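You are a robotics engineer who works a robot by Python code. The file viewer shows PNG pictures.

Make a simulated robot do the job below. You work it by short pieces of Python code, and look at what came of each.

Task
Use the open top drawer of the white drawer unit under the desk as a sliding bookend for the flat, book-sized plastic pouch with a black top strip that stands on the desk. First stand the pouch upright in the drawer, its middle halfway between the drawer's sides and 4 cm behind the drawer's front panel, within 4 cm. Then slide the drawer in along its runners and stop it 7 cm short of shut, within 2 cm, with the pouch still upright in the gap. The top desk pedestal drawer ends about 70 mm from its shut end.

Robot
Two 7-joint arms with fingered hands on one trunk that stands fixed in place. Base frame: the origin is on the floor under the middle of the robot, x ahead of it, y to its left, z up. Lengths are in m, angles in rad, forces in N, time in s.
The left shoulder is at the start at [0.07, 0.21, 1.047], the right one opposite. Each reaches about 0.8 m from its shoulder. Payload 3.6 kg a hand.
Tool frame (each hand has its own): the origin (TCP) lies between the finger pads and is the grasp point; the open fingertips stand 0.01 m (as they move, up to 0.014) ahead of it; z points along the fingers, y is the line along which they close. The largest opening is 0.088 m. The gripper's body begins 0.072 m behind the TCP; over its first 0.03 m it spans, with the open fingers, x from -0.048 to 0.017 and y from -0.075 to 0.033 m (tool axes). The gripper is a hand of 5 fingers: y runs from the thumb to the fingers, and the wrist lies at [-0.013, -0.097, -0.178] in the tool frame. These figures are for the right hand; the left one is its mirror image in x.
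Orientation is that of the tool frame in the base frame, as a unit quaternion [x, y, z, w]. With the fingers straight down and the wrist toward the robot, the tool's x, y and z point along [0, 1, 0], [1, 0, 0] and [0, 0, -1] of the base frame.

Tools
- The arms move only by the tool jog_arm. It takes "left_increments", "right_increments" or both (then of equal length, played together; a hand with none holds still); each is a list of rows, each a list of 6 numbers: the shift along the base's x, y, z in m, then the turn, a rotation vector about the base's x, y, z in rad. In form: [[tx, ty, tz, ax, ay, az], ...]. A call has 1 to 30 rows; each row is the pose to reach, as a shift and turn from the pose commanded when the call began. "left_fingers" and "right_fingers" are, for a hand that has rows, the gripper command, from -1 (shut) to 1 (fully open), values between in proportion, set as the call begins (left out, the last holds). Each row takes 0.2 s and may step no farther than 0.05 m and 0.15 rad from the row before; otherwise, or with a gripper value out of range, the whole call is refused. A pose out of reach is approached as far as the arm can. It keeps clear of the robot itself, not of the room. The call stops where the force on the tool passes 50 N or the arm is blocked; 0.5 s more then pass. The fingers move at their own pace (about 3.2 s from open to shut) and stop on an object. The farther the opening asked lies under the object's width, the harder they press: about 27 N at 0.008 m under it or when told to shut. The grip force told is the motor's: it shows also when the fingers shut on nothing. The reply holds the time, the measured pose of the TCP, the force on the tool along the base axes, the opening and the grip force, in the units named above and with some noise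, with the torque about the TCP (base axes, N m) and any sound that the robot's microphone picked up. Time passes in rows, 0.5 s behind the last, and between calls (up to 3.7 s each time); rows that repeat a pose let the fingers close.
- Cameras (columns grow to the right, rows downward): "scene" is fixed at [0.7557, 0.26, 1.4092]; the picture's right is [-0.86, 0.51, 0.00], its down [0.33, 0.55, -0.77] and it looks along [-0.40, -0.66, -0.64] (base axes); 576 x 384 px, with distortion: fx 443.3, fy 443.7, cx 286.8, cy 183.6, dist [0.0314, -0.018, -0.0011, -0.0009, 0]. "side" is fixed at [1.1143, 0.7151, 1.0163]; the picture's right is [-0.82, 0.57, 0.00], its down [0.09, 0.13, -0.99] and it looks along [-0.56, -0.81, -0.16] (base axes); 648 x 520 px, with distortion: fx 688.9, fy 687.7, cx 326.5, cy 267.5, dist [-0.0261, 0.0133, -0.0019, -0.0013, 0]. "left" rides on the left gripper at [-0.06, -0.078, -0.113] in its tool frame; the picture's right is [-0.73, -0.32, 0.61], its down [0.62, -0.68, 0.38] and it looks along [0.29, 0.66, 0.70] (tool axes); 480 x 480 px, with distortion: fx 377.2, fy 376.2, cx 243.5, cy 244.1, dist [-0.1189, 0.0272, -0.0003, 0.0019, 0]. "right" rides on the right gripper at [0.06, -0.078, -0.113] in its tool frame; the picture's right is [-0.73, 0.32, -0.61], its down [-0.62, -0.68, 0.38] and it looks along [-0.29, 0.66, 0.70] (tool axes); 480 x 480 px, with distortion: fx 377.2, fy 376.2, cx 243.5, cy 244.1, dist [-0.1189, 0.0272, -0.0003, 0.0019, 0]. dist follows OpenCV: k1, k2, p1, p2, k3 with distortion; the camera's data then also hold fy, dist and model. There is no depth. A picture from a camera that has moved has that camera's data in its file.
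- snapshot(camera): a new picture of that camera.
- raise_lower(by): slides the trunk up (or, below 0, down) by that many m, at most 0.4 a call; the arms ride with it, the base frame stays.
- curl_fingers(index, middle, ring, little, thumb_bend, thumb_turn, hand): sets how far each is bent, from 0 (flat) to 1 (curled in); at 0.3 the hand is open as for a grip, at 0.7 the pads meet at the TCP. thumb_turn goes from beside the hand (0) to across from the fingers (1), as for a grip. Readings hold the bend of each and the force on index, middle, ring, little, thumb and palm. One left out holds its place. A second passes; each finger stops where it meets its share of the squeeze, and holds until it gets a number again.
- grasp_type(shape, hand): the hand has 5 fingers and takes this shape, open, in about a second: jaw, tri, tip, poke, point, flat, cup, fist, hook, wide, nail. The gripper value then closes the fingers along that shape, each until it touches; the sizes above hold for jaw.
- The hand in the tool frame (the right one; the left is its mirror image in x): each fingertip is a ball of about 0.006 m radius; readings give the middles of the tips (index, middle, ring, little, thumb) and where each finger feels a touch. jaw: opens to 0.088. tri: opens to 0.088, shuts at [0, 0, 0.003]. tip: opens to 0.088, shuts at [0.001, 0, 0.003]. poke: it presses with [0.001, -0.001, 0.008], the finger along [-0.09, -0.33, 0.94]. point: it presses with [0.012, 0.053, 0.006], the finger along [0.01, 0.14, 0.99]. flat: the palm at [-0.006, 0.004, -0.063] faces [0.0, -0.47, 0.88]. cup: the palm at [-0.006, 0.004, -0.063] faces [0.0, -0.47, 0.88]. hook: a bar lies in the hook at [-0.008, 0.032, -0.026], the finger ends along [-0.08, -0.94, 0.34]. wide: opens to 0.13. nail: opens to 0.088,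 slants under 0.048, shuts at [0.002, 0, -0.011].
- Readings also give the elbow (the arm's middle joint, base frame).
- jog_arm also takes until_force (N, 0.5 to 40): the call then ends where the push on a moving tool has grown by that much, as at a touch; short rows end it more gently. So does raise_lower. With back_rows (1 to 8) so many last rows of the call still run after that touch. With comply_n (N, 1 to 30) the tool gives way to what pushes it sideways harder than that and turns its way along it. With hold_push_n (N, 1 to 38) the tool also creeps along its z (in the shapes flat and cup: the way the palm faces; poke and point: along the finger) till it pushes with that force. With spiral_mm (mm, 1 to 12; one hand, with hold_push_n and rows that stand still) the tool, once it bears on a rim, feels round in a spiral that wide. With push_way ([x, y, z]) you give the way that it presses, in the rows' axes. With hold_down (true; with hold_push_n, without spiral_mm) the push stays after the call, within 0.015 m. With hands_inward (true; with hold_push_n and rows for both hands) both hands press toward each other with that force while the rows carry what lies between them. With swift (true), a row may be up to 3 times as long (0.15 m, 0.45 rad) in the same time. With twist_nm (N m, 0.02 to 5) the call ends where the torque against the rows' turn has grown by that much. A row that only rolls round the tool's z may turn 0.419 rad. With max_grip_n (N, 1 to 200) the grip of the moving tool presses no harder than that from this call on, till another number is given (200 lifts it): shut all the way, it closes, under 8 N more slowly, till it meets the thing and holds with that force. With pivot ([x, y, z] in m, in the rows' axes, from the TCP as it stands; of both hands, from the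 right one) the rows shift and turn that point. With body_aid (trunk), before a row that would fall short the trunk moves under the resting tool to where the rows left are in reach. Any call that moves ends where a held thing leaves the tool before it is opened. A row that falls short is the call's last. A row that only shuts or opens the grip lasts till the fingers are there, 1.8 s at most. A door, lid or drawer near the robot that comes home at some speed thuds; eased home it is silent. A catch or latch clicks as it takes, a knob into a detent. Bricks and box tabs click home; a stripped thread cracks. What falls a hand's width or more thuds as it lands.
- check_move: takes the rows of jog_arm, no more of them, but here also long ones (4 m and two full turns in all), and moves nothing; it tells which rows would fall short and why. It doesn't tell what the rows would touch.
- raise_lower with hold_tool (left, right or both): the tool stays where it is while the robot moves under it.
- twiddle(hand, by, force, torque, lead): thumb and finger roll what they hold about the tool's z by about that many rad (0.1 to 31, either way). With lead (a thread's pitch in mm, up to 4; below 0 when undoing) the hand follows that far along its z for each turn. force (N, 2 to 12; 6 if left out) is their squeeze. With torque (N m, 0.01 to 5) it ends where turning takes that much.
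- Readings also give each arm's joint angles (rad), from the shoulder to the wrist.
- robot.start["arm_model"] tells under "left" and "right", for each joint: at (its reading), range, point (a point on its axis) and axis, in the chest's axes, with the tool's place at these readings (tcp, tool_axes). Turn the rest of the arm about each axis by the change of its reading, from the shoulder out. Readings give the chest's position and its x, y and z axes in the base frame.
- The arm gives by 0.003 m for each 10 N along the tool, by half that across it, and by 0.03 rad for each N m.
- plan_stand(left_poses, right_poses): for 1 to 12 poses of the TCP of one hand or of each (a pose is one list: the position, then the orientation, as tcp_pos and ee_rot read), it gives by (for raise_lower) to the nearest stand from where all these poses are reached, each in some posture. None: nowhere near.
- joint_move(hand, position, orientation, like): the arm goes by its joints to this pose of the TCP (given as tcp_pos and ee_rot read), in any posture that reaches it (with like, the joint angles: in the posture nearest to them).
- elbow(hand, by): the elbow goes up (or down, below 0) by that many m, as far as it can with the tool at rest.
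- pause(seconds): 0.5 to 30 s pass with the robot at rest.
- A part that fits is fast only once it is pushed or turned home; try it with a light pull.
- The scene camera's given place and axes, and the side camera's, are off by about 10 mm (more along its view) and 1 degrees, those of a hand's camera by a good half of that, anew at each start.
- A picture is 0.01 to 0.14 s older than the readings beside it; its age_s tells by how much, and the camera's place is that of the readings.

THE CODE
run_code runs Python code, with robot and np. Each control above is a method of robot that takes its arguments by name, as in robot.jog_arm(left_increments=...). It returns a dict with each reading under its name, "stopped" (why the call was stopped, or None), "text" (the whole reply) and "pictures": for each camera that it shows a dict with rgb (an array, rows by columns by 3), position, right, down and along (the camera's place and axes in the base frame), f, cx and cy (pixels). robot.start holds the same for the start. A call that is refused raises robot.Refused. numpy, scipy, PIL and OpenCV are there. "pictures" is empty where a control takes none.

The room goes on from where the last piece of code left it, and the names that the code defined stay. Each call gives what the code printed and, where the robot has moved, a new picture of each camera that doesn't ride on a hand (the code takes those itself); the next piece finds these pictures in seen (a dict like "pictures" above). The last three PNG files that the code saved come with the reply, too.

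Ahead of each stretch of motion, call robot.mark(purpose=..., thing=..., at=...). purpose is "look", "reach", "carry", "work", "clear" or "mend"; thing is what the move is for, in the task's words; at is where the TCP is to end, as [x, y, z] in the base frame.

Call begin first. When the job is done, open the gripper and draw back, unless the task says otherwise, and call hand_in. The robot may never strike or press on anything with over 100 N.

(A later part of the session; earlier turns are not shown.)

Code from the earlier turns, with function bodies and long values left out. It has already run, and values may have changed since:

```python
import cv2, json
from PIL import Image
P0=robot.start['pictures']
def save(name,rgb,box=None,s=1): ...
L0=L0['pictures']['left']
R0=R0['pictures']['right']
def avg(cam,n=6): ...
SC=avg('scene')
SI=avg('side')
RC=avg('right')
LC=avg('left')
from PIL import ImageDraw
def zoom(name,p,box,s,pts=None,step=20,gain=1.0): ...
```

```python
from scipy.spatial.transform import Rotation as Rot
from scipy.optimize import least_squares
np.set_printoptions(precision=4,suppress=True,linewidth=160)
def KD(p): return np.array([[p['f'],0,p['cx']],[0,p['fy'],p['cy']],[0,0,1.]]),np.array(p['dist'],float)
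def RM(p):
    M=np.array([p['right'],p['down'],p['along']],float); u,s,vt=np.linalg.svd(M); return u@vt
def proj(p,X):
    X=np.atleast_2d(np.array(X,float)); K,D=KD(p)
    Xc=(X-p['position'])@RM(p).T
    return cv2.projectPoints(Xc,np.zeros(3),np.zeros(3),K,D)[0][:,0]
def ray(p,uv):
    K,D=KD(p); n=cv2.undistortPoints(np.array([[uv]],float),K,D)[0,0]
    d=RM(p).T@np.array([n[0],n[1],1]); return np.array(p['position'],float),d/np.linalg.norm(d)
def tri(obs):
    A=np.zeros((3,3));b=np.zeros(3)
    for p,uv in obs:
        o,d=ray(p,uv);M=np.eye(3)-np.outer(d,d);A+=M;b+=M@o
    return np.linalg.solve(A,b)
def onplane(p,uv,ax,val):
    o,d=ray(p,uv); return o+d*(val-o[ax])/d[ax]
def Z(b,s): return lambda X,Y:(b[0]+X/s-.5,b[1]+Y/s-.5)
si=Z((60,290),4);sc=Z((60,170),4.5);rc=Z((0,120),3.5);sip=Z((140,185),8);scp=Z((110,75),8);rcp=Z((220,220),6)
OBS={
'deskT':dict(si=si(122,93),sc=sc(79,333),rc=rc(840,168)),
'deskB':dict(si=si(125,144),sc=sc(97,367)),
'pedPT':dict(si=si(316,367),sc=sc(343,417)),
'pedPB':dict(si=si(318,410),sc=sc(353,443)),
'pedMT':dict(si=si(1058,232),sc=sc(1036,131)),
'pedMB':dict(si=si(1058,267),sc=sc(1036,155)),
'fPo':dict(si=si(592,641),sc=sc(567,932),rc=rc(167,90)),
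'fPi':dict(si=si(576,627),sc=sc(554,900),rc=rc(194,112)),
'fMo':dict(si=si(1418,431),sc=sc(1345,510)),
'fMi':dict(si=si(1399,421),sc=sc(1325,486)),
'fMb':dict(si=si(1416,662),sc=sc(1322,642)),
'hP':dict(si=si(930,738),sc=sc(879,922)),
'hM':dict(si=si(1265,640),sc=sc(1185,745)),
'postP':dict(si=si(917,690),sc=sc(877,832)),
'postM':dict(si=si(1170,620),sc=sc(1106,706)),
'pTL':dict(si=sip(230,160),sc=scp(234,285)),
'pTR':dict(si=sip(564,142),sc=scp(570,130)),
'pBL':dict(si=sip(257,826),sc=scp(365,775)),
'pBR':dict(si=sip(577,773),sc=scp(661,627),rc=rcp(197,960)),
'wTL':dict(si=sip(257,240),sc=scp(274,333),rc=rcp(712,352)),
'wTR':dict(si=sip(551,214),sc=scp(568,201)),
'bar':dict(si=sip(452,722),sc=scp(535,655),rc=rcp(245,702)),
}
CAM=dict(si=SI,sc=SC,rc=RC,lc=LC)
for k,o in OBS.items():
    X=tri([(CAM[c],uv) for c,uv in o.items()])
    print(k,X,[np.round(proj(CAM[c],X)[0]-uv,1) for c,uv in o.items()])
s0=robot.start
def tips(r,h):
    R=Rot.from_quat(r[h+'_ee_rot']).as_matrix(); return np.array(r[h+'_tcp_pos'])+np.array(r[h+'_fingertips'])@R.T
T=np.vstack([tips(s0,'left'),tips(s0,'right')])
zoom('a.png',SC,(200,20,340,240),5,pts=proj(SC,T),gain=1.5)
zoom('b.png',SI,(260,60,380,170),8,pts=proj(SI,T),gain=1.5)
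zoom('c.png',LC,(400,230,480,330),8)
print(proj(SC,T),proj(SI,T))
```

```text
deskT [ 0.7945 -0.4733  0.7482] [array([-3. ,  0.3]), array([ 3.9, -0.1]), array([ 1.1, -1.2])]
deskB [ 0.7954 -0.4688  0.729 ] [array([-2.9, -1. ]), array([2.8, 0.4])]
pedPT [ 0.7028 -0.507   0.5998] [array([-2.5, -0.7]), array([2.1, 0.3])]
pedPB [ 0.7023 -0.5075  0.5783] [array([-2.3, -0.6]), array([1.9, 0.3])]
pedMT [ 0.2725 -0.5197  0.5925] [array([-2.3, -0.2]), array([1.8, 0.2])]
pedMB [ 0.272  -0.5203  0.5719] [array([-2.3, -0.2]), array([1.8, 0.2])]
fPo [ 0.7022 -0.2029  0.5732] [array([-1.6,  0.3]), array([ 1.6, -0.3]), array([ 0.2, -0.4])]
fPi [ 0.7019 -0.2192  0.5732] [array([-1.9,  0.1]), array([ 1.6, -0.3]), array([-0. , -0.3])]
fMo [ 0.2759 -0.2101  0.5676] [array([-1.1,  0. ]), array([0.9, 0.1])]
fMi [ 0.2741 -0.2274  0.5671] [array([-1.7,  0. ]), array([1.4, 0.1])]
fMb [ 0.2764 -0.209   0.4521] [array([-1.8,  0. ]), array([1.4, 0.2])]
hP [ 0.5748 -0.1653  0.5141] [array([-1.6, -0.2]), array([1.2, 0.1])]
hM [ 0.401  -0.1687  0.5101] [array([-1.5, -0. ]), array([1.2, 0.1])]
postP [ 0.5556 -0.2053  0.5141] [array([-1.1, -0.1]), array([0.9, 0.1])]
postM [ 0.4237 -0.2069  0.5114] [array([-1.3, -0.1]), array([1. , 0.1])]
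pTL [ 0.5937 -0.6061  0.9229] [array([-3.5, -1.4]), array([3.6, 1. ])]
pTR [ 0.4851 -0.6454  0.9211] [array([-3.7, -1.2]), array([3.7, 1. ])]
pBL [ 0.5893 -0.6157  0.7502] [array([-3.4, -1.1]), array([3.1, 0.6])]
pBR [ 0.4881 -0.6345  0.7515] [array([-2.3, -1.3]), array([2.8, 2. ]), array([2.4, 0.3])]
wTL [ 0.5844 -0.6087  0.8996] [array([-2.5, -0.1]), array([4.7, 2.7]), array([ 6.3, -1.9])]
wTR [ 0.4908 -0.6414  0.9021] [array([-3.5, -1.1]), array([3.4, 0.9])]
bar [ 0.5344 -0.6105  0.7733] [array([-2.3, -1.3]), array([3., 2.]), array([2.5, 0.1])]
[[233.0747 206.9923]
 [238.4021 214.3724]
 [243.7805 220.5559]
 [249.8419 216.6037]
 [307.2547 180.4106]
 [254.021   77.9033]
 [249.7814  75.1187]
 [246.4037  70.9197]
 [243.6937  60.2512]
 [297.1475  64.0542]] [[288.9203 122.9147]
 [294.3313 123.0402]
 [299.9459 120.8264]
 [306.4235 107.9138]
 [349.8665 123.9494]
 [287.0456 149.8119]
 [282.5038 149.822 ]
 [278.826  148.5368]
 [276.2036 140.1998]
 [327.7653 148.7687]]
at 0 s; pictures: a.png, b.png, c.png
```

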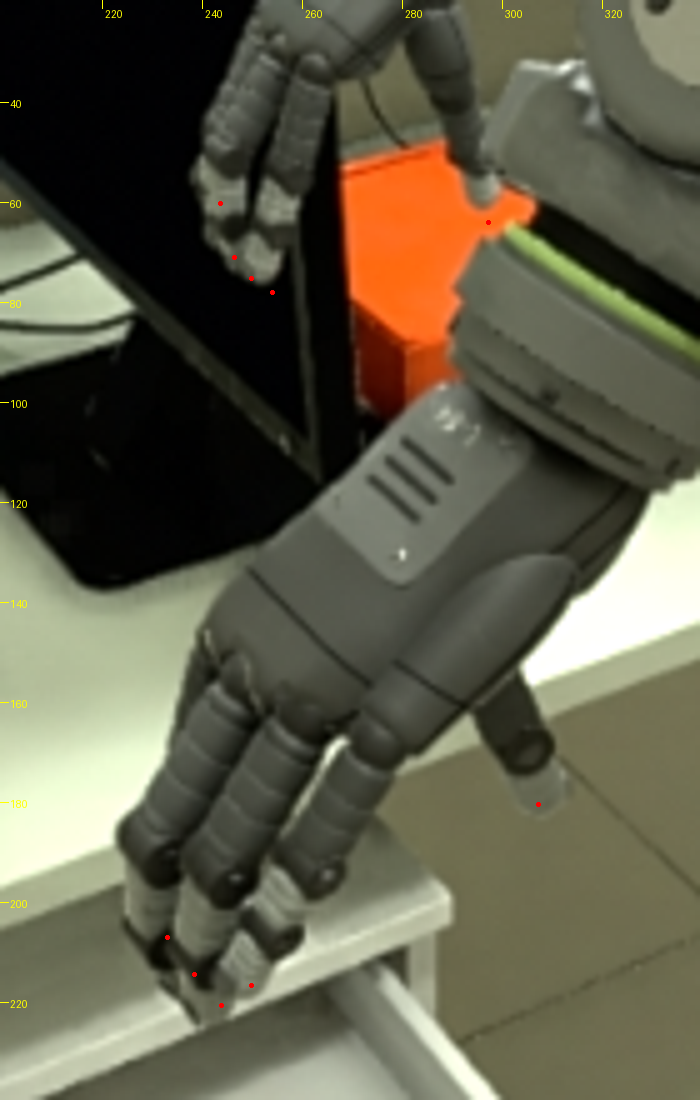

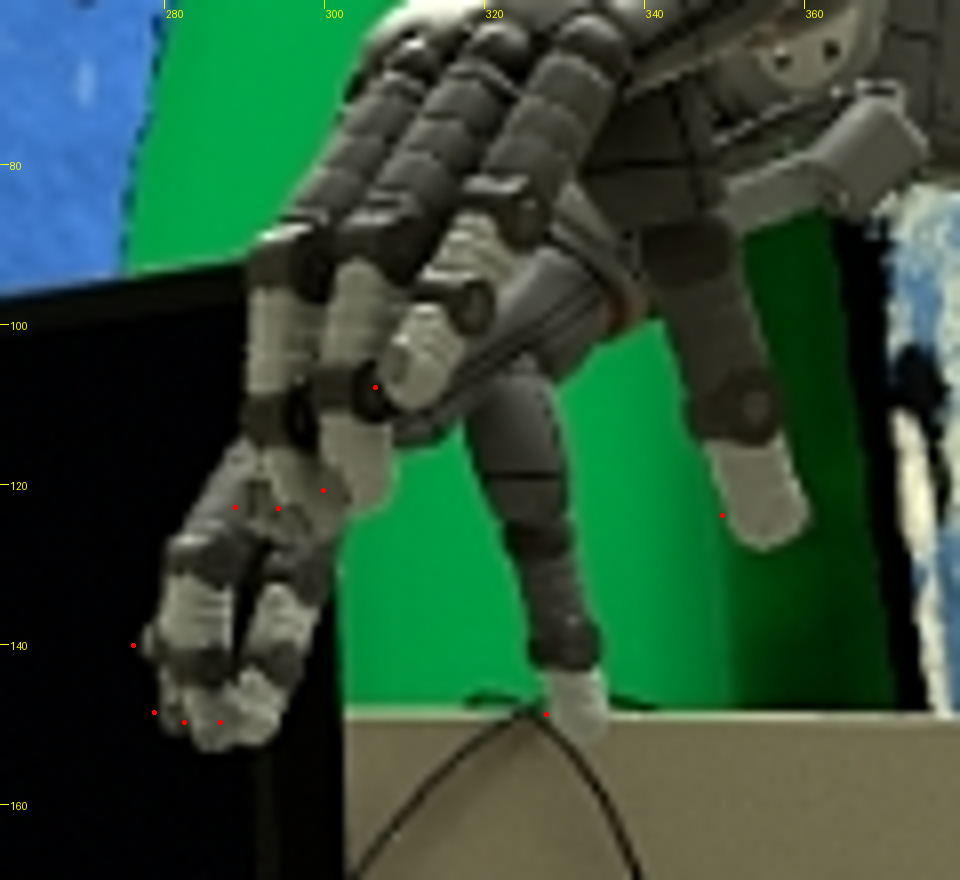

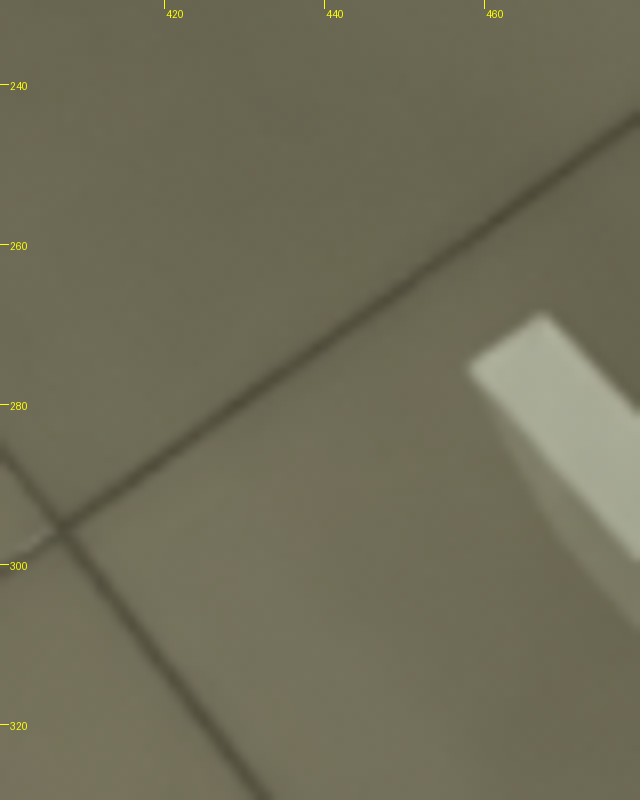

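```python
lcz=Z((400,230),8);sct=Z((200,20),5);sit=Z((260,60),8)
OBS['fPo']['lc']=lcz(467,368);OBS['fPi']['lc']=lcz(543,312)
print(onplane(LC,lcz(63,528),2,0),onplane(RC,rc(355,18),2,0))
KN=[('sc',T[4],sct(543,795)),('sc',T[9],sct(482,190)),('sc',T[5],sct(265,265)),('sc',T[3],sct(248,975)),('sc',T[2],sct(213,1005)),
('si',T[4],sit(762,515)),('si',T[3],sit(412,380)),('si',T[2],sit(362,487)),('si',T[9],sit(578,716)),('si',T[5],sit(255,722))]
OBS['tile']=dict(lc=lcz(63,528),rc=rc(355,18))
def adj(p,d):
    q=dict(p);M=RM(p);M2=Rot.from_rotvec(d[3:]).as_matrix()@M
    q['position']=np.array(p['position'])+M.T@d[:3];q['right'],q['down'],q['along']=M2;return q
cn=['si','sc','rc','lc'];names=list(OBS)
X0=np.array([tri([(CAM[c],uv) for c,uv in OBS[k].items()]) for k in names])
def res(x):
    D=x[:24].reshape(4,6);X=dict(zip(names,x[24:].reshape(-1,3)))
    C={c:adj(CAM[c],D[i]) for i,c in enumerate(cn)};r=[]
    for i in range(4):
        s=1 if i<2 else .55
        r+=list(D[i,:3]/(np.array([.006,.006,.012])*s))+list(D[i,3:]/(.011*s))
    for k in names:
        for c,uv in OBS[k].items(): r+=list((proj(C[c],X[k])[0]-uv)/.6)
    for c,P,uv in KN: r+=list((proj(C[c],P)[0]-uv)/1.5)
    for a,b in [('pedPT','pedMT'),('pedPB','pedMB'),('fPo','fMo'),('fPi','fMi'),('hP','hM'),('deskT','pBL'),('deskT','pBR')]: r.append((X[a][2]-X[b][2])/.0015)
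    r+=list((X['fMo']-X['fMb'])[:2]/.002)
    r+=list(((X['fPo']-X['fMo'])-(X['pedPT']-X['pedMT']))[1:2]/.002)
    u=X['fPo']-X['fMo'];u/=np.linalg.norm(u)
    r.append(u@((X['fPo']+X['fMo'])-(X['pedPT']+X['pedMT']))/2/.0015)
    r.append(X['tile'][2]/.003)
    return np.array(r)
sol=least_squares(res,np.r_[np.zeros(24),X0.ravel()],loss='soft_l1')
D=sol.x[:24].reshape(4,6);print(D,sol.cost)
DD=dict(side=D[0],scene=D[1],right=D[2],left=D[3])
C={c:adj(CAM[c],D[i]) for i,c in enumerate(cn)}
XX=dict(zip(names,sol.x[24:].reshape(-1,3)))
for k in names: print(k,XX[k],[np.round(proj(C[c],XX[k])[0]-uv,1) for c,uv in OBS[k].items()])
for c,P,uv in KN: print(c,proj(C[c],P)[0]-uv)
zoom('a.png',SI,(120,0,420,300),3.5,gain=1.8)
zoom('b.png',SC,(110,0,330,180),5,gain=1.8)
```

```text
[ 0.9666 -0.0888  0.    ] [ 1.3525 -0.092   0.    ]
[[-0.0001  0.0015 -0.0037  0.0002  0.0059  0.004 ]
 [-0.0001 -0.0037  0.01    0.0124 -0.0011 -0.0065]
 [ 0.0057 -0.0176 -0.0065  0.0282  0.0044 -0.0012]
 [ 0.0008  0.0105 -0.0303 -0.0172  0.0144  0.0012]] 207.66336850117767
deskT [ 0.798  -0.4757  0.7447] [array([-0.2,  0.1]), array([ 0.2, -0.7]), array([-0.2, -0.3])]
deskB [ 0.798  -0.4733  0.7225] [array([0.1, 0. ]), array([-0.1, -0. ])]
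pedPT [ 0.7068 -0.5067  0.595 ] [array([ 0.1, -0. ]), array([-0.2,  0.1])]
pedPB [ 0.7064 -0.507   0.5737] [array([ 0.2, -0. ]), array([-0.3,  0. ])]
pedMT [ 0.2859 -0.5061  0.595 ] [array([-0.1, -0. ]), array([-0.,  0.])]
pedMB [ 0.2847 -0.5076  0.5739] [array([-0. ,  0.1]), array([ 0. , -0.1])]
fPo [ 0.7062 -0.2022  0.5708] [array([0.2, 0.1]), array([0.1, 0. ]), array([ 0.4, -0.3]), array([ 0.3, -0. ])]
fPi [ 0.7059 -0.219   0.5703] [array([-0.2,  0. ]), array([ 0. , -0.1]), array([ 0.3, -0.1]), array([-0. ,  0.7])]
fMo [ 0.288  -0.2019  0.5709] [array([ 0.4, -0.1]), array([-0.1,  0.2])]
fMi [ 0.2858 -0.2194  0.5702] [array([-0.2, -0.1]), array([0.3, 0. ])]
fMb [ 0.2878 -0.2013  0.4558] [array([-0.4,  0.1]), array([ 0.5, -0.1])]
hP [ 0.5795 -0.1636  0.5122] [array([-0.2,  0.1]), array([ 0.2, -0. ])]
hM [ 0.4093 -0.1634  0.5119] [array([-0.2, -0.1]), array([0.2, 0.1])]
postP [ 0.561  -0.2029  0.5128] [array([0.2, 0. ]), array([-0.3, -0. ])]
postM [ 0.4316 -0.202   0.5123] [array([0.1, 0. ]), array([-0.1, -0. ])]
pTL [ 0.5971 -0.6053  0.9176] [array([0.1, 0.1]), array([-0.2, -0. ])]
pTR [ 0.4907 -0.6394  0.9167] [array([-0.2, -0. ]), array([0.2, 0. ])]
pBL [ 0.5932 -0.6141  0.7451] [array([-0.2,  0.1]), array([ 0.2, -0. ])]
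pBR [ 0.4912 -0.6391  0.745 ] [array([0. , 0.1]), array([-0.2, -0.2]), array([-0.1,  0. ])]
wTL [ 0.5891 -0.6091  0.8967] [array([0.2, 0.1]), array([0.2, 0.7]), array([ 0.5, -0.1])]
wTR [ 0.4964 -0.6356  0.8979] [array([-0., -0.]), array([0., 0.])]
bar [ 0.5385 -0.6134  0.7683] [array([-0. , -0.3]), array([-0.5,  0.1]), array([-0.3,  0.2])]
tile [ 1.1647 -0.2193  0.0007] [array([ -0.5, -64.1]), array([-1.5, 43.3])]
sc [-0.8711 -0.7393]
sc [0.1878 1.0426]
sc [-0.1081  0.453 ]
sc [-0.1695  1.0521]
sc [ 0.7037 -1.0409]
si [-0.2801 -0.5265]
si [0.2623 0.2066]
si [ 0.01   -0.3206]
si [ 0.5861 -0.8089]
si [ 0.3633 -0.6616]
at 0 s; pictures: a.png, b.png
```

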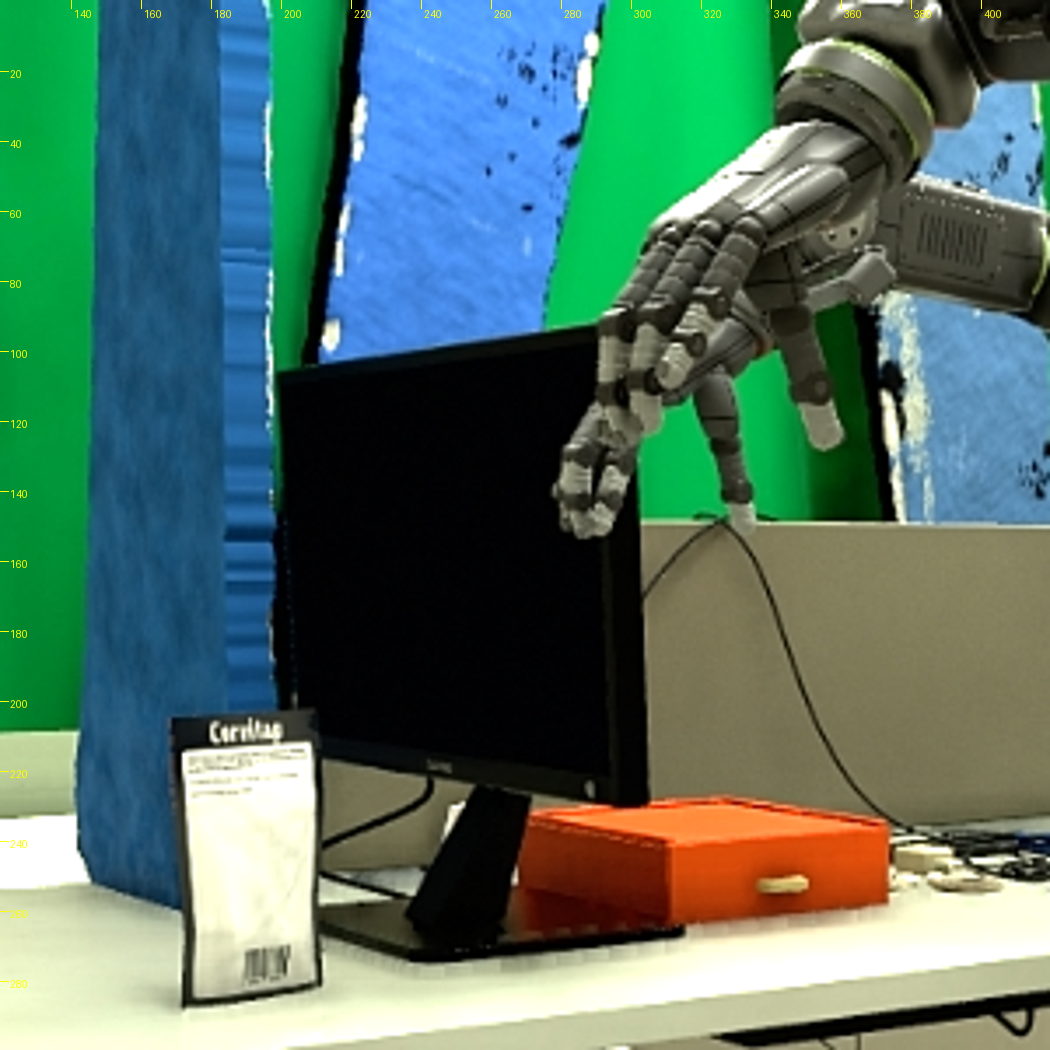

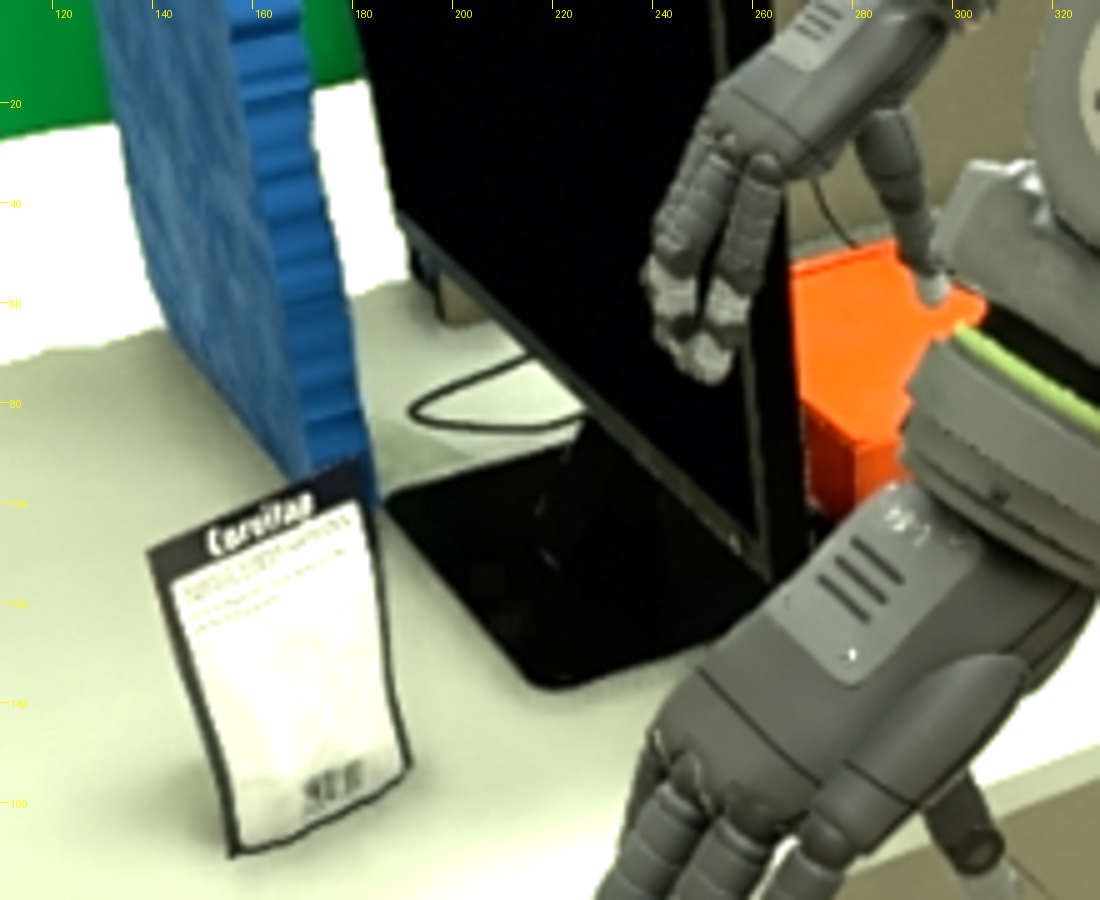

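```python
del OBS['tile']
names=list(OBS)
X0=np.array([tri([(CAM[c],uv) for c,uv in OBS[k].items()]) for k in names])
def res(x):
    D=x[:24].reshape(4,6);X=dict(zip(names,x[24:].reshape(-1,3)))
    C={c:adj(CAM[c],D[i]) for i,c in enumerate(cn)};r=[]
    for i in range(4):
        s=1 if i<2 else .55
        r+=list(D[i,:3]/(np.array([.006,.006,.012])*s))+list(D[i,3:]/(.011*s))
    for k in names:
        for c,uv in OBS[k].items(): r+=list((proj(C[c],X[k])[0]-uv)/.6)
    for c,P,uv in KN: r+=list((proj(C[c],P)[0]-uv)/1.5)
    for a,b in [('pedPT','pedMT'),('pedPB','pedMB'),('fPo','fMo'),('fPi','fMi'),('hP','hM'),('deskT','pBL'),('deskT','pBR')]: r.append((X[a][2]-X[b][2])/.0015)
    r+=list((X['fMo']-X['fMb'])[:2]/.002)
    r+=list(((X['fPo']-X['fMo'])-(X['pedPT']-X['pedMT']))[1:2]/.002)
    u=X['fPo']-X['fMo'];u/=np.linalg.norm(u)
    r.append(u@((X['fPo']+X['fMo'])-(X['pedPT']+X['pedMT']))/2/.0015)
    return np.array(r)
sol=least_squares(res,np.r_[np.zeros(24),X0.ravel()],loss='soft_l1')
D=sol.x[:24].reshape(4,6);print(D,sol.cost)
DD=dict(side=D[0],scene=D[1],right=D[2],left=D[3])
C={c:adj(CAM[c],D[i]) for i,c in enumerate(cn)}
XX=dict(zip(names,sol.x[24:].reshape(-1,3)))
for k in names: print(k,XX[k],[np.round(proj(C[c],XX[k])[0]-uv,1) for c,uv in OBS[k].items()])
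sim=Z((120,0),3.5);scm=Z((110,0),5)
def t2(a,b):
    X=tri([(C['si'],a),(C['sc'],b)]);return X,proj(C['si'],X)[0]-a
print('mon button',t2(sim(591,788),scm(735,543)))
print('mon corner',t2(sim(612,805),scm(772,585)))
Xm=t2(sim(612,805),scm(772,585))[0]
print('mon top',onplane(C['si'],sim(600,323),1,Xm[1]),'mon back',onplane(C['si'],sim(648,803),1,Xm[1]))
print('mon far',onplane(C['sc'],scm(398,215),2,Xm[2]))
dz=XX['deskT'][2]
print('base',[onplane(C['sc'],scm(*u),2,dz+.008) for u in [(540,688),(382,497)]])
print('blue',[onplane(C['sc'],scm(*u),2,dz) for u in [(380,505),(165,325)]])
# drawer sides
print('side M top',t2(si(1255,455),sc(1243,526)))
for nm,cam,uvs in [('M top',C['sc'],[sc(975,195),sc(1255,520),sc(1235,530)]),('M top si',C['si'],[si(965,310),si(1270,452),si(1245,458)]),('P top',C['sc'],[sc(412,425),sc(432,418),sc(615,866),sc(638,852)]),('P top si',C['si'],[si(355,432),si(592,622),si(617,617)]),('P top rc',C['rc'],[rc(160,190),rc(147,205),rc(590,530),rc(580,547)])]:
    for z in (.53,.54,.55): print(nm,z,[onplane(cam,u,2,z) for u in uvs])
for x in (.33,.34): print('floor M',x,[onplane(C['si'],si(*u),0,x) for u in [(950,415),(1095,493)]],[onplane(C['sc'],sc(*u),0,x) for u in [(950,258),(1190,552)]])
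for x in (.65,.66): print('floor P',x,[onplane(C['rc'],rc(*u),0,x) for u in [(130,262),(550,592)]])
```

```text
[[-0.0006  0.0004  0.0008  0.0001  0.0055  0.0037]
 [-0.0002 -0.0037  0.0112  0.0126 -0.0013 -0.0072]
 [ 0.0018 -0.0032 -0.0046 -0.0003 -0.0019  0.0001]
 [ 0.0013  0.0009 -0.0029  0.0018 -0.0034 -0.001 ]] 11.466322100388076
deskT [ 0.7977 -0.4721  0.7475] [array([-0.4, -0.1]), array([ 0. , -0.4]), array([-0.8,  0.1])]
deskB [ 0.7972 -0.4708  0.7248] [array([0., 0.]), array([-0., -0.])]
pedPT [ 0.7065 -0.5038  0.5981] [array([ 0.1, -0. ]), array([-0.2,  0.1])]
pedPB [ 0.7061 -0.5042  0.5768] [array([ 0.2, -0. ]), array([-0.2,  0. ])]
pedMT [ 0.2878 -0.503   0.598 ] [array([-0., -0.]), array([-0.1,  0. ])]
pedMB [ 0.2867 -0.5044  0.577 ] [array([0. , 0.1]), array([-0. , -0.1])]
fPo [ 0.7061 -0.2007  0.574 ] [array([0.2, 0.1]), array([0.2, 0. ]), array([ 0.2, -0.1]), array([ 0.1, -0.2])]
fPi [ 0.7059 -0.2172  0.5737] [array([-0.2, -0. ]), array([ 0., -0.]), array([0.1, 0.1]), array([-0.1,  0.3])]
fMo [ 0.2902 -0.2001  0.5741] [array([ 0.5, -0.1]), array([-0.2,  0.2])]
fMi [ 0.2882 -0.2176  0.5735] [array([-0.2, -0.1]), array([0.2, 0.1])]
fMb [ 0.2902 -0.1996  0.4597] [array([-0.4,  0.1]), array([ 0.4, -0.1])]
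hP [ 0.5802 -0.1623  0.5158] [array([-0.2,  0.1]), array([ 0.2, -0. ])]
hM [ 0.411  -0.162   0.5154] [array([-0.1, -0.1]), array([0.2, 0.1])]
postP [ 0.5618 -0.2014  0.5164] [array([0.3, 0. ]), array([-0.3, -0. ])]
postM [ 0.433  -0.2004  0.5159] [array([0.1, 0. ]), array([-0.2, -0. ])]
pTL [ 0.597  -0.6025  0.9188] [array([0.1, 0. ]), array([-0.1, -0. ])]
pTR [ 0.4911 -0.6364  0.9179] [array([-0.2, -0. ]), array([0.2, 0. ])]
pBL [ 0.5935 -0.6104  0.7476] [array([-0.2, -0. ]), array([0.2, 0. ])]
pBR [ 0.4917 -0.6359  0.7473] [array([0., 0.]), array([-0.3, -0.3]), array([-0.2,  0. ])]
wTL [ 0.5878 -0.6093  0.8964] [array([0.2, 0.8]), array([0.5, 0.5]), array([ 1.6, -0.2])]
wTR [ 0.4968 -0.6325  0.8991] [array([-0., -0.]), array([0., 0.])]
bar [ 0.5383 -0.6111  0.7697] [array([-0. , -0.2]), array([-0.4, -0. ]), array([-0.2,  0.1])]
mon button (array([ 0.3454, -0.5561,  0.8689]), array([-0.0021, -0.0003]))
mon corner (array([ 0.3439, -0.5292,  0.8604]), array([1.1726, 0.1575]))
mon top [ 0.3535 -0.5292  1.1461] mon back [ 0.3209 -0.5292  0.8606]
mon far [ 0.3316 -1.0076  0.8604]
base [array([ 0.4133, -0.6531,  0.7555]), array([ 0.41  , -0.8791,  0.7555])]
blue [array([ 0.4102, -0.8849,  0.7475]), array([ 0.444 , -1.1807,  0.7475])]
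side M top (array([ 0.3451, -0.2326,  0.5641]), array([ 7.0476, -0.1828]))
M top 0.53 [array([ 0.3123, -0.5359,  0.53  ]), array([ 0.3098, -0.2442,  0.53  ]), array([ 0.3227, -0.2445,  0.53  ])]
M top 0.54 [array([ 0.3173, -0.5269,  0.54  ]), array([ 0.3149, -0.2385,  0.54  ]), array([ 0.3276, -0.2388,  0.54  ])]
M top 0.55 [array([ 0.3223, -0.5179,  0.55  ]), array([ 0.3199, -0.2328,  0.55  ]), array([ 0.3324, -0.2332,  0.55  ])]
M top si 0.53 [array([ 0.2913, -0.5938,  0.53  ]), array([ 0.2904, -0.3103,  0.53  ]), array([ 0.3059, -0.3107,  0.53  ])]
M top si 0.54 [array([ 0.3083, -0.5669,  0.54  ]), array([ 0.3073, -0.2893,  0.54  ]), array([ 0.3226, -0.2896,  0.54  ])]
M top si 0.55 [array([ 0.3252, -0.54  ,  0.55  ]), array([ 0.3243, -0.2682,  0.55  ]), array([ 0.3392, -0.2685,  0.55  ])]
P top 0.53 [array([ 0.6714, -0.5418,  0.53  ]), array([ 0.6604, -0.5408,  0.53  ]), array([ 0.674 , -0.2424,  0.53  ]), array([ 0.6625, -0.2431,  0.53  ])]
P top 0.54 [array([ 0.6723, -0.5328,  0.54  ]), array([ 0.6614, -0.5318,  0.54  ]), array([ 0.6749, -0.2367,  0.54  ]), array([ 0.6635, -0.2375,  0.54  ])]
P top 0.55 [array([ 0.6732, -0.5237,  0.55  ]), array([ 0.6624, -0.5227,  0.55  ]), array([ 0.6758, -0.2311,  0.55  ]), array([ 0.6645, -0.2318,  0.55  ])]
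P top si 0.53 [array([ 0.6586, -0.5915,  0.53  ]), array([ 0.6574, -0.3101,  0.53  ]), array([ 0.6463, -0.3089,  0.53  ])]
P top si 0.54 [array([ 0.668 , -0.5646,  0.54  ]), array([ 0.6668, -0.289 ,  0.54  ]), array([ 0.656 , -0.2879,  0.54  ])]
P top si 0.55 [array([ 0.6774, -0.5377,  0.55  ]), array([ 0.6762, -0.2679,  0.55  ]), array([ 0.6656, -0.2668,  0.55  ])]
P top rc 0.53 [array([ 0.6858, -0.2244,  0.53  ]), array([ 0.6739, -0.2258,  0.53  ]), array([ 0.6859, -0.5116,  0.53  ]), array([ 0.6731, -0.5118,  0.53  ])]
P top rc 0.54 [array([ 0.6794, -0.2269,  0.54  ]), array([ 0.6677, -0.2282,  0.54  ]), array([ 0.6795, -0.5094,  0.54  ]), array([ 0.6669, -0.5096,  0.54  ])]
P top rc 0.55 [array([ 0.673 , -0.2293,  0.55  ]), array([ 0.6615, -0.2306,  0.55  ]), array([ 0.6731, -0.5072,  0.55  ]), array([ 0.6607, -0.5074,  0.55  ])]
floor M 0.33 [array([ 0.33  , -0.5486,  0.4869]), array([ 0.33  , -0.4058,  0.4864])] [array([ 0.33  , -0.5394,  0.4799]), array([ 0.33  , -0.2716,  0.484 ])]
floor M 0.34 [array([ 0.34  , -0.5325,  0.4937]), array([ 0.34  , -0.3915,  0.4932])] [array([ 0.34  , -0.5206,  0.5019]), array([ 0.34  , -0.2591,  0.5059])]
floor P 0.65 [array([ 0.65  , -0.2381,  0.516 ]), array([ 0.65 , -0.515,  0.511])]
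floor P 0.66 [array([ 0.66  , -0.2343,  0.4985]), array([ 0.66  , -0.5189,  0.4933])]
at 0 s; pictures: none, as the robot has not moved
```

```python
AM=robot.start['arm_model']
def fk(h,q,cz=1.0472):
    m=AM[h];R=np.eye(3);t=np.zeros(3);pts=[];axs=[]
    for i in range(7):
        p=np.array(m['point'][i]);a=np.array(m['axis'][i]);a/=np.linalg.norm(a)
        pts.append(R@p+t);axs.append(R@a)
        Ri=Rot.from_rotvec(a*(q[i]-m['at'][i])).as_matrix()
        t=t+R@(p-Ri@p);R=R@Ri
    Rc=np.array(s0['chest axes']).T;c=np.array([.0022,-.0012,cz])
    return Rc@(R@np.array(m['tcp'])+t)+c,Rc@R@np.array(m['tool_axes']).T,np.array(pts)@Rc.T+c,np.array(axs)@Rc.T
q0=np.array(s0['right_joint angles']);print(fk('right',q0))
def ik(h,p,R,qi,cz=1.0472,w=0.0):
    rg=np.array(AM[h]['range'])
    def f(q):
        P,RR,_,_=fk(h,q,cz);return np.r_[P-p,.3*Rot.from_matrix(RR@R.T).as_rotvec(),w*(q-qi)]
    s=least_squares(f,np.clip(qi,rg[:,0]+.011,rg[:,1]-.011),bounds=(rg[:,0]+.01,rg[:,1]-.01),max_nfev=60)
    return s.x,np.linalg.norm(s.fun[:6])
MON=(np.array([.30,-1.05,.855]),np.array([.36,-.525,1.15]))
def boxd(P,B): return np.linalg.norm(np.maximum(np.maximum(B[0]-P,P-B[1]),0),axis=-1)
def chain(h,q,cz):
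    P,R,pts,_=fk(h,q,cz);L=[pts[1],pts[2],pts[3],pts[4],pts[5],pts[6],P+R@np.array([0,0,-.07])]
    return np.vstack([np.linspace(a,b,12) for a,b in zip(L[:-1],L[1:])])
def toolR(yaw,roll=0,pitch=0):
    # y = -n (n: pouch normal toward +y, turned by yaw), z down; roll about tool y; pitch about tool x
    R=np.array([[1,0,0],[0,-1,0],[0,0,-1.]]).T
    return Rot.from_euler('z',yaw).as_matrix()@R@Rot.from_euler('y',roll).as_matrix()@Rot.from_euler('x',pitch).as_matrix()
yaw=np.radians(17)
G=np.array([.544,-.620,.885])
rng=np.random.default_rng(0);rg=np.array(AM['right']['range'])
for roll in (0,.3):
  for cz in (1.047,1.15,1.25):
    out=[]
    for k in range(14):
        qi=q0+rng.normal(0,.6,7)*(k>0)
        q,e=ik('right',G,toolR(yaw,roll),qi,cz,w=.001)
        if e<.002: out.append((round(boxd(chain('right',q,cz),MON).min(),3),fk('right',q,cz)[2][3].round(2),q.round(2),k))
    print('roll',roll,'cz',cz)
    for o in sorted(out,key=lambda o:o[0]): print('  ',*o)
def row(r,h,p,R):
    return np.r_[np.array(p)-r[h+'_tcp_pos'],(Rot.from_matrix(R)*Rot.from_quat(r[h+'_ee_rot']).inv()).as_rotvec()].tolist()
c=robot.check_move(right_increments=[row(s0,'right',G+[0,0,.12],toolR(yaw)),row(s0,'right',G,toolR(yaw))]);print(c)
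zoom('a.png',RC,(0,130,100,250),9,gain=1.5)
```

```text
(array([ 0.3633, -0.4336,  1.0329]), array([[ 0.0009,  1.    ,  0.0009],
       [ 1.    , -0.0009,  0.0006],
       [ 0.0006,  0.0009, -1.    ]]), array([[ 0.07  , -0.1416,  1.0473],
       [ 0.07  , -0.2096,  1.0474],
       [ 0.0341, -0.2859,  1.0841],
       [-0.0235, -0.4721,  1.1787],
       [ 0.0716, -0.4809,  1.1988],
       [ 0.2662, -0.4463,  1.2106],
       [ 0.2993, -0.4463,  1.1667]]), array([[-0.0004, -1.    ,  0.    ],
       [-0.7144,  0.0002, -0.6997],
       [-0.3915, -0.829 ,  0.3994],
       [-0.1383,  0.4822,  0.8651],
       [ 0.9828,  0.1746,  0.0598],
       [ 0.1662, -0.9781,  0.1256],
       [ 0.6026, -0.    , -0.7981]]))
roll 0 cz 1.047
   0.004 [ 0.22 -0.48  1.05] [ 1.54  1.17 -1.47  1.1   0.92 -1.4   1.23] 1
   0.004 [ 0.22 -0.48  1.05] [ 1.54  1.17 -1.47  1.1   0.92 -1.4   1.23] 3
   0.004 [ 0.22 -0.48  1.05] [ 1.54  1.17 -1.47  1.1   0.92 -1.4   1.23] 5
   0.004 [ 0.22 -0.48  1.05] [ 1.55  1.17 -1.49  1.1   0.93 -1.4   1.24] 6
   0.004 [ 0.22 -0.48  1.05] [ 1.6   1.17 -1.56  1.1   0.96 -1.38  1.25] 7
   0.004 [ 0.22 -0.48  1.05] [ 1.54  1.17 -1.47  1.1   0.92 -1.4   1.23] 11
   0.004 [ 0.22 -0.48  1.05] [ 1.6   1.17 -1.56  1.1   0.96 -1.38  1.25] 13
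   0.05 [ 0.26 -0.42  1.18] [-0.85  2.41 -0.05  1.1   1.95 -0.78  1.33] 0
   0.054 [ 0.26 -0.41  1.18] [-0.85  2.44 -0.1   1.1   2.01 -0.75  1.31] 2
   0.055 [ 0.26 -0.41  1.18] [-0.85  2.45 -0.12  1.1   2.03 -0.74  1.31] 8
   0.057 [ 0.27 -0.41  1.18] [-0.85  2.46 -0.14  1.1   2.06 -0.73  1.3 ] 4
   0.064 [ 0.27 -0.4   1.18] [-0.86  2.5  -0.21  1.1   2.16 -0.69  1.26] 12
   0.071 [ 0.28 -0.39  1.19] [-0.88  2.56 -0.28  1.1   2.29 -0.65  1.21] 9
   0.071 [ 0.28 -0.39  1.19] [-0.88  2.56 -0.28  1.1   2.29 -0.65  1.21] 10
roll 0 cz 1.15
   0.008 [ 0.22 -0.47  1.1 ] [ 1.18  1.12 -1.24  1.05  0.81 -1.25  1.32] 12
   0.008 [ 0.22 -0.47  1.1 ] [ 1.21  1.13 -1.3   1.05  0.84 -1.24  1.33] 13
   0.009 [ 0.22 -0.47  1.08] [ 1.06  1.1  -1.04  1.05  0.73 -1.29  1.27] 2
   0.009 [ 0.22 -0.47  1.09] [ 1.11  1.11 -1.13  1.05  0.77 -1.27  1.29] 10
   0.01 [ 0.22 -0.47  1.08] [ 1.02  1.09 -0.97  1.05  0.7  -1.3   1.26] 0
   0.01 [ 0.22 -0.47  1.08] [ 1.02  1.09 -0.97  1.05  0.7  -1.3   1.26] 5
   0.011 [ 0.22 -0.47  1.08] [ 1.    1.08 -0.92  1.05  0.67 -1.31  1.24] 9
   0.012 [ 0.22 -0.47  1.07] [ 0.94  1.06 -0.81  1.05  0.62 -1.33  1.22] 6
   0.016 [ 0.22 -0.46  1.05] [ 0.87  1.02 -0.65  1.05  0.54 -1.37  1.16] 3
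   0.018 [ 0.22 -0.46  1.05] [ 0.83  0.99 -0.55  1.05  0.47 -1.39  1.13] 7
   0.019 [ 0.22 -0.46  1.04] [ 0.82  0.98 -0.52  1.05  0.46 -1.39  1.12] 8
   0.021 [ 0.22 -0.45  1.04] [ 0.8   0.95 -0.45  1.05  0.42 -1.4   1.09] 11
   0.066 [ 0.29 -0.41  1.23] [-1.12  2.45 -0.08  1.05  1.99 -0.58  1.46] 1
   0.067 [ 0.3  -0.41  1.23] [-1.12  2.46 -0.1   1.05  2.02 -0.57  1.45] 4
roll 0 cz 1.25
   0.022 [ 0.24 -0.45  1.15] [ 0.98  0.98 -1.19  0.82  0.75 -1.04  1.36] 1
   0.022 [ 0.24 -0.45  1.17] [ 1.15  1.   -1.54  0.82  0.93 -0.97  1.43] 9
   0.023 [ 0.24 -0.45  1.14] [ 0.92  0.96 -1.04  0.82  0.68 -1.07  1.32] 0
   0.027 [ 0.23 -0.44  1.13] [ 0.82  0.92 -0.79  0.82  0.54 -1.11  1.25] 11
   0.03 [ 0.23 -0.43  1.12] [ 0.77  0.88 -0.62  0.82  0.44 -1.14  1.19] 4
   0.03 [ 0.23 -0.44  1.12] [ 0.78  0.88 -0.65  0.82  0.45 -1.13  1.2 ] 8
   0.032 [ 0.23 -0.43  1.11] [ 0.75  0.86 -0.55  0.82  0.39 -1.15  1.17] 13
   0.036 [ 0.23 -0.43  1.1 ] [ 0.72  0.82 -0.44  0.82  0.32 -1.16  1.13] 12
   0.051 [ 0.24 -0.4   1.08] [ 0.67  0.69 -0.09  0.82  0.06 -1.19  0.98] 7
   0.063 [ 0.25 -0.38  1.07] [ 0.68  0.59  0.16  0.82 -0.14 -1.19  0.86] 3
roll 0.3 cz 1.047
   0.0 [ 0.18 -0.49  0.98] [ 0.78  1.19 -0.42  1.31  0.7  -1.36  1.25] 6
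   0.0 [ 0.17 -0.49  0.99] [ 0.84  1.23 -0.54  1.31  0.75 -1.33  1.29] 10
   0.0 [ 0.17 -0.5   1.02] [ 1.19  1.33 -1.06  1.31  0.91 -1.22  1.39] 12
   0.0 [ 0.17 -0.5   1.01] [ 1.02  1.3  -0.83  1.31  0.85 -1.26  1.35] 13
   0.007 [ 0.21 -0.45  1.18] [-0.66  2.23 -0.06  1.31  1.65 -0.58  1.63] 11
   0.008 [ 0.21 -0.45  1.18] [-0.66  2.25 -0.09  1.31  1.68 -0.56  1.63] 3
   0.012 [ 0.22 -0.44  1.19] [-0.67  2.29 -0.14  1.31  1.74 -0.51  1.62] 9
   0.022 [ 0.23 -0.43  1.2 ] [-0.69  2.39 -0.25  1.31  1.92 -0.42  1.56] 4
   0.024 [ 0.23 -0.42  1.2 ] [-0.7   2.4  -0.27  1.31  1.95 -0.4   1.55] 5
   0.027 [ 0.24 -0.42  1.2 ] [-0.71  2.43 -0.3   1.31  2.02 -0.37  1.51] 1
   0.031 [ 0.24 -0.41  1.2 ] [-0.72  2.46 -0.34  1.31  2.12 -0.34  1.46] 0
   0.038 [ 0.26 -0.4   1.21] [-0.75  2.52 -0.41  1.31  2.32 -0.29  1.33] 7
   0.042 [ 0.26 -0.39  1.21] [-0.77  2.56 -0.45  1.31  2.48 -0.26  1.22] 2
   0.042 [ 0.26 -0.39  1.21] [-0.77  2.56 -0.45  1.31  2.48 -0.26  1.22] 8
roll 0.3 cz 1.15
   0.0 [ 0.17 -0.49  1.08] [ 0.78  1.25 -0.82  1.24  0.78 -1.04  1.47] 1
   0.0 [ 0.17 -0.5   1.11] [ 1.08  1.3  -1.24  1.24  0.88 -0.97  1.56] 6
   0.0 [ 0.17 -0.49  1.06] [ 0.62  1.17 -0.53  1.24  0.69 -1.11  1.39] 7
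   0.0 [ 0.17 -0.49  1.08] [ 0.79  1.25 -0.83  1.24  0.78 -1.04  1.47] 8
   0.0 [ 0.17 -0.5   1.1 ] [ 0.96  1.28 -1.07  1.24  0.84 -1.    1.53] 11
   0.0 [ 0.17 -0.5   1.1 ] [ 1.04  1.29 -1.2   1.24  0.87 -0.97  1.55] 13
   0.001 [ 0.22 -0.47  1.21] [-1.01  2.11  0.21  1.24  1.31 -0.53  1.88] 10
   0.002 [ 0.18 -0.46  1.01] [ 0.48  0.96 -0.09  1.24  0.46 -1.24  1.18] 9
   0.014 [ 0.25 -0.45  1.23] [-0.98  2.24 -0.01  1.24  1.45 -0.39  1.94] 0
   0.014 [ 0.25 -0.45  1.23] [-0.98  2.25 -0.02  1.24  1.46 -0.38  1.94] 4
   0.053 [ 0.3  -0.39  1.25] [-1.07  2.54 -0.4   1.24  2.29 -0.08  1.53] 5
   0.055 [ 0.3  -0.39  1.25] [-1.07  2.56 -0.42  1.24  2.48 -0.07  1.37] 2
   0.055 [ 0.3  -0.39  1.25] [-1.07  2.56 -0.42  1.24  2.48 -0.07  1.36] 3
   0.055 [ 0.3  -0.39  1.25] [-1.07  2.56 -0.42  1.24  2.48 -0.07  1.36] 12
roll 0.3 cz 1.25
   0.0 [ 0.18 -0.47  1.13] [ 0.64  1.09 -0.79  1.04  0.66 -0.85  1.51] 0
   0.0 [ 0.19 -0.48  1.15] [ 0.76  1.13 -1.02  1.04  0.73 -0.8   1.58] 2
   0.0 [ 0.19 -0.48  1.15] [ 0.78  1.13 -1.05  1.04  0.74 -0.8   1.59] 3
   0.0 [ 0.18 -0.47  1.12] [ 0.57  1.05 -0.63  1.04  0.61 -0.88  1.45] 8
   0.0 [ 0.18 -0.47  1.13] [ 0.63  1.08 -0.76  1.04  0.65 -0.86  1.5 ] 10
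   0.001 [ 0.18 -0.46  1.11] [ 0.52  1.   -0.48  1.04  0.55 -0.91  1.39] 4
   0.002 [ 0.18 -0.46  1.11] [ 0.51  0.99 -0.45  1.04  0.53 -0.92  1.37] 1
   0.002 [ 0.18 -0.46  1.11] [ 0.51  0.99 -0.45  1.04  0.53 -0.92  1.37] 13
   0.004 [ 0.18 -0.45  1.1 ] [ 0.49  0.96 -0.38  1.04  0.5  -0.94  1.34] 6
   0.004 [ 0.18 -0.45  1.1 ] [ 0.48  0.96 -0.37  1.04  0.5  -0.94  1.33] 9
{'stopped': None, 'text': 'every row is in reach\nright fingertips at the last pose, as now bent (base frame): [[0.563, -0.663, 0.884], [0.55, -0.668, 0.883], [0.537, -0.673, 0.886], [0.524, -0.674, 0.902], [0.529, -0.57, 0.885]]', 'every row is in reach': '', 'right fingertips at the last pose, as now bent (base frame)': [[0.563, -0.663, 0.884], [0.55, -0.668, 0.883], [0.537, -0.673, 0.886], [0.524, -0.674, 0.902], [0.529, -0.57, 0.885]], 'pictures': {}}
at 0 s; pictures: scene, side, a.png
```

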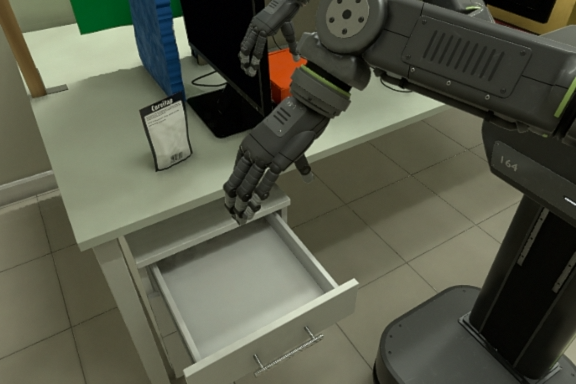

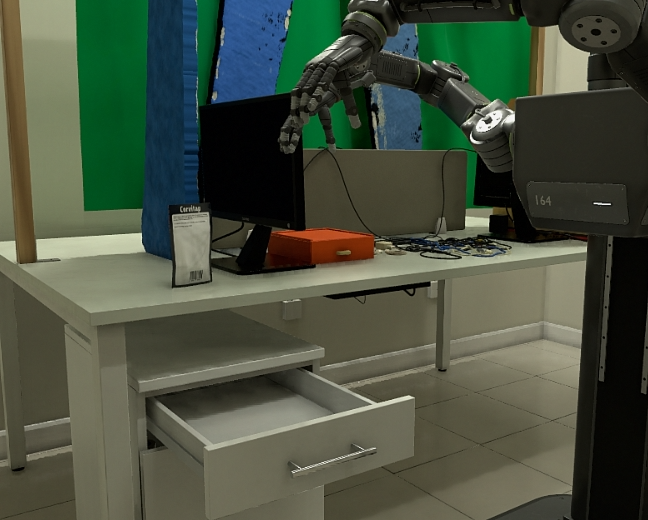

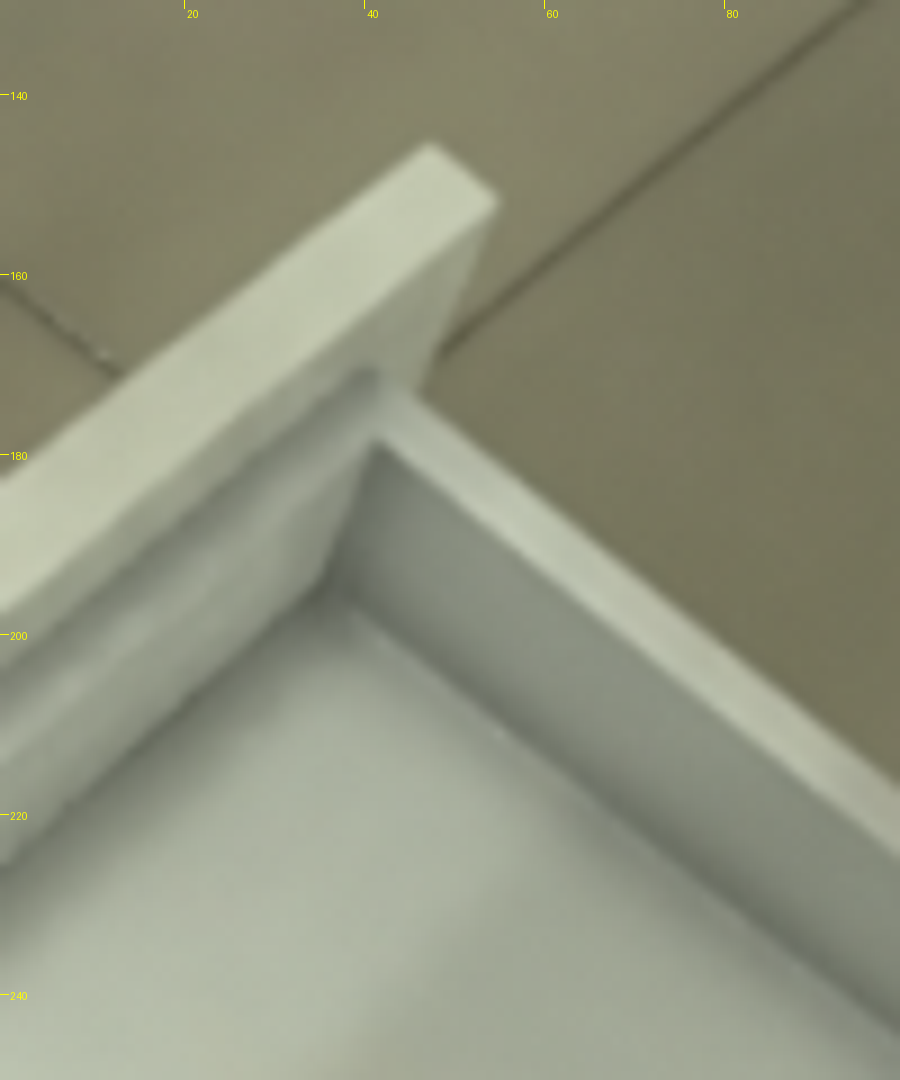

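```python
def family(p,R,cz,qi,h='right',n=40):
    q,e=ik(h,p,R,np.array(qi,float),cz,w=.0005)
    if e>.002: return []
    out=[q]
    for sg in (1,-1):
        qq=q.copy();prev=None;L=[]
        for k in range(n):
            P,RR,pts,axs=fk(h,qq,cz)
            J=np.vstack([np.cross(axs,P-pts).T,axs.T]);v=np.linalg.svd(J)[2][-1]
            if prev is None: v=v*sg*np.sign(v[2])
            elif v@prev<0: v=-v
            prev=v;qq=qq+.12*v
            for it in range(2):
                P,RR,pts,axs=fk(h,qq,cz);J=np.vstack([np.cross(axs,P-pts).T,axs.T])
                qq=qq+np.linalg.pinv(J)@np.r_[p-P,Rot.from_matrix(R@RR.T).as_rotvec()]
            if (qq<rg[:,0]+.02).any() or (qq>rg[:,1]-.02).any(): break
            L.append(qq.copy())
        out=out+L if sg==1 else L[::-1]+out
    return out
MON=(np.array([.315,-1.05,.858]),np.array([.355,-.529,1.148]))
G=np.array([.549,-.618,.888])
for roll in (0,-.2,-.35,-.5):
  for cz in (.95,1.047,1.15,1.22):
    for nm,qi in (('up',[-.85,2.45,-.1,1.1,2,-.7,1.3]),('dn',[.8,.8,-.3,.9,.3,-1.2,1.1])):
        F=family(G,toolR(yaw,roll),cz,qi)
        if not F: continue
        d=[boxd(chain('right',q,cz),MON).min() for q in F];i=int(np.argmax(d))
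        print(roll,cz,nm,len(F),'min %.3f max %.3f'%(min(d),max(d)),F[i].round(2),fk('right',F[i],cz)[2][3].round(2))
```

```text
0 0.95 up 15 min 0.022 max 0.071 [-0.73  2.54 -0.19  0.98  2.26 -0.9   1.07] [ 0.26 -0.39  1.12]
0 0.95 dn 5 min 0.021 max 0.028 [ 2.29  0.97 -2.48  0.98  1.45 -1.28  1.19] [ 0.23 -0.45  1.06]
0 1.047 up 15 min 0.017 max 0.075 [-0.88  2.52 -0.21  1.08  2.2  -0.7   1.24] [ 0.28 -0.39  1.18]
0 1.047 dn 12 min 0.012 max 0.022 [ 2.14  1.03 -2.51  1.08  1.39 -1.12  1.36] [ 0.23 -0.46  1.12]
0 1.15 up 3 min 0.064 max 0.076 [-1.13  2.46 -0.07  1.03  2.01 -0.59  1.44] [ 0.3  -0.41  1.22]
0 1.15 dn 22 min 0.015 max 0.030 [ 0.83  0.95 -0.48  1.03  0.42 -1.4   1.09] [ 0.23 -0.45  1.04]
0 1.22 dn 64 min 0.023 max 0.137 [ 1.36  0.18  1.83  0.9  -1.71 -0.64  0.27] [ 0.36 -0.29  1.15]
-0.2 0.95 up 9 min 0.056 max 0.089 [-0.88  2.53 -0.01  0.77  2.12 -1.15  0.97] [ 0.28 -0.39  1.09]
-0.2 0.95 dn 2 min 0.054 max 0.057 [ 2.16  0.82 -2.51  0.77  1.52 -1.38  1.03] [ 0.27 -0.42  1.05]
-0.2 1.047 up 10 min 0.050 max 0.096 [-1.01  2.54 -0.1   0.89  2.17 -0.93  1.12] [ 0.3  -0.38  1.16]
-0.2 1.047 dn 7 min 0.036 max 0.049 [ 2.03  0.88 -2.52  0.89  1.48 -1.23  1.2 ] [ 0.27 -0.44  1.12]
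-0.2 1.15 dn 16 min 0.039 max 0.057 [ 1.78  0.85 -2.52  0.83  1.51 -1.05  1.32] [ 0.29 -0.43  1.17]
-0.2 1.22 dn 59 min 0.055 max 0.156 [ 1.33  0.25  1.78  0.64 -2.07 -0.79  0.56] [ 0.35 -0.31  1.14]
-0.35 0.95 up 4 min 0.096 max 0.107 [-1.05  2.56  0.12  0.54  2.05 -1.31  0.84] [ 0.31 -0.38  1.05]
-0.35 1.047 up 1 min 0.110 max 0.110 [-1.14  2.56  0.01  0.7   2.11 -1.11  1.01] [ 0.31 -0.38  1.13]
-0.35 1.15 dn 13 min 0.068 max 0.086 [ 1.65  0.74 -2.46  0.59  1.56 -1.17  1.14] [ 0.31 -0.4   1.15]
-0.5 1.047 dn 1 min 0.135 max 0.135 [ 1.59  0.53 -2.26  0.04  1.47 -1.4   0.68] [ 0.35 -0.35  1.03]
at 0 s; pictures: none, as the robot has not moved
```

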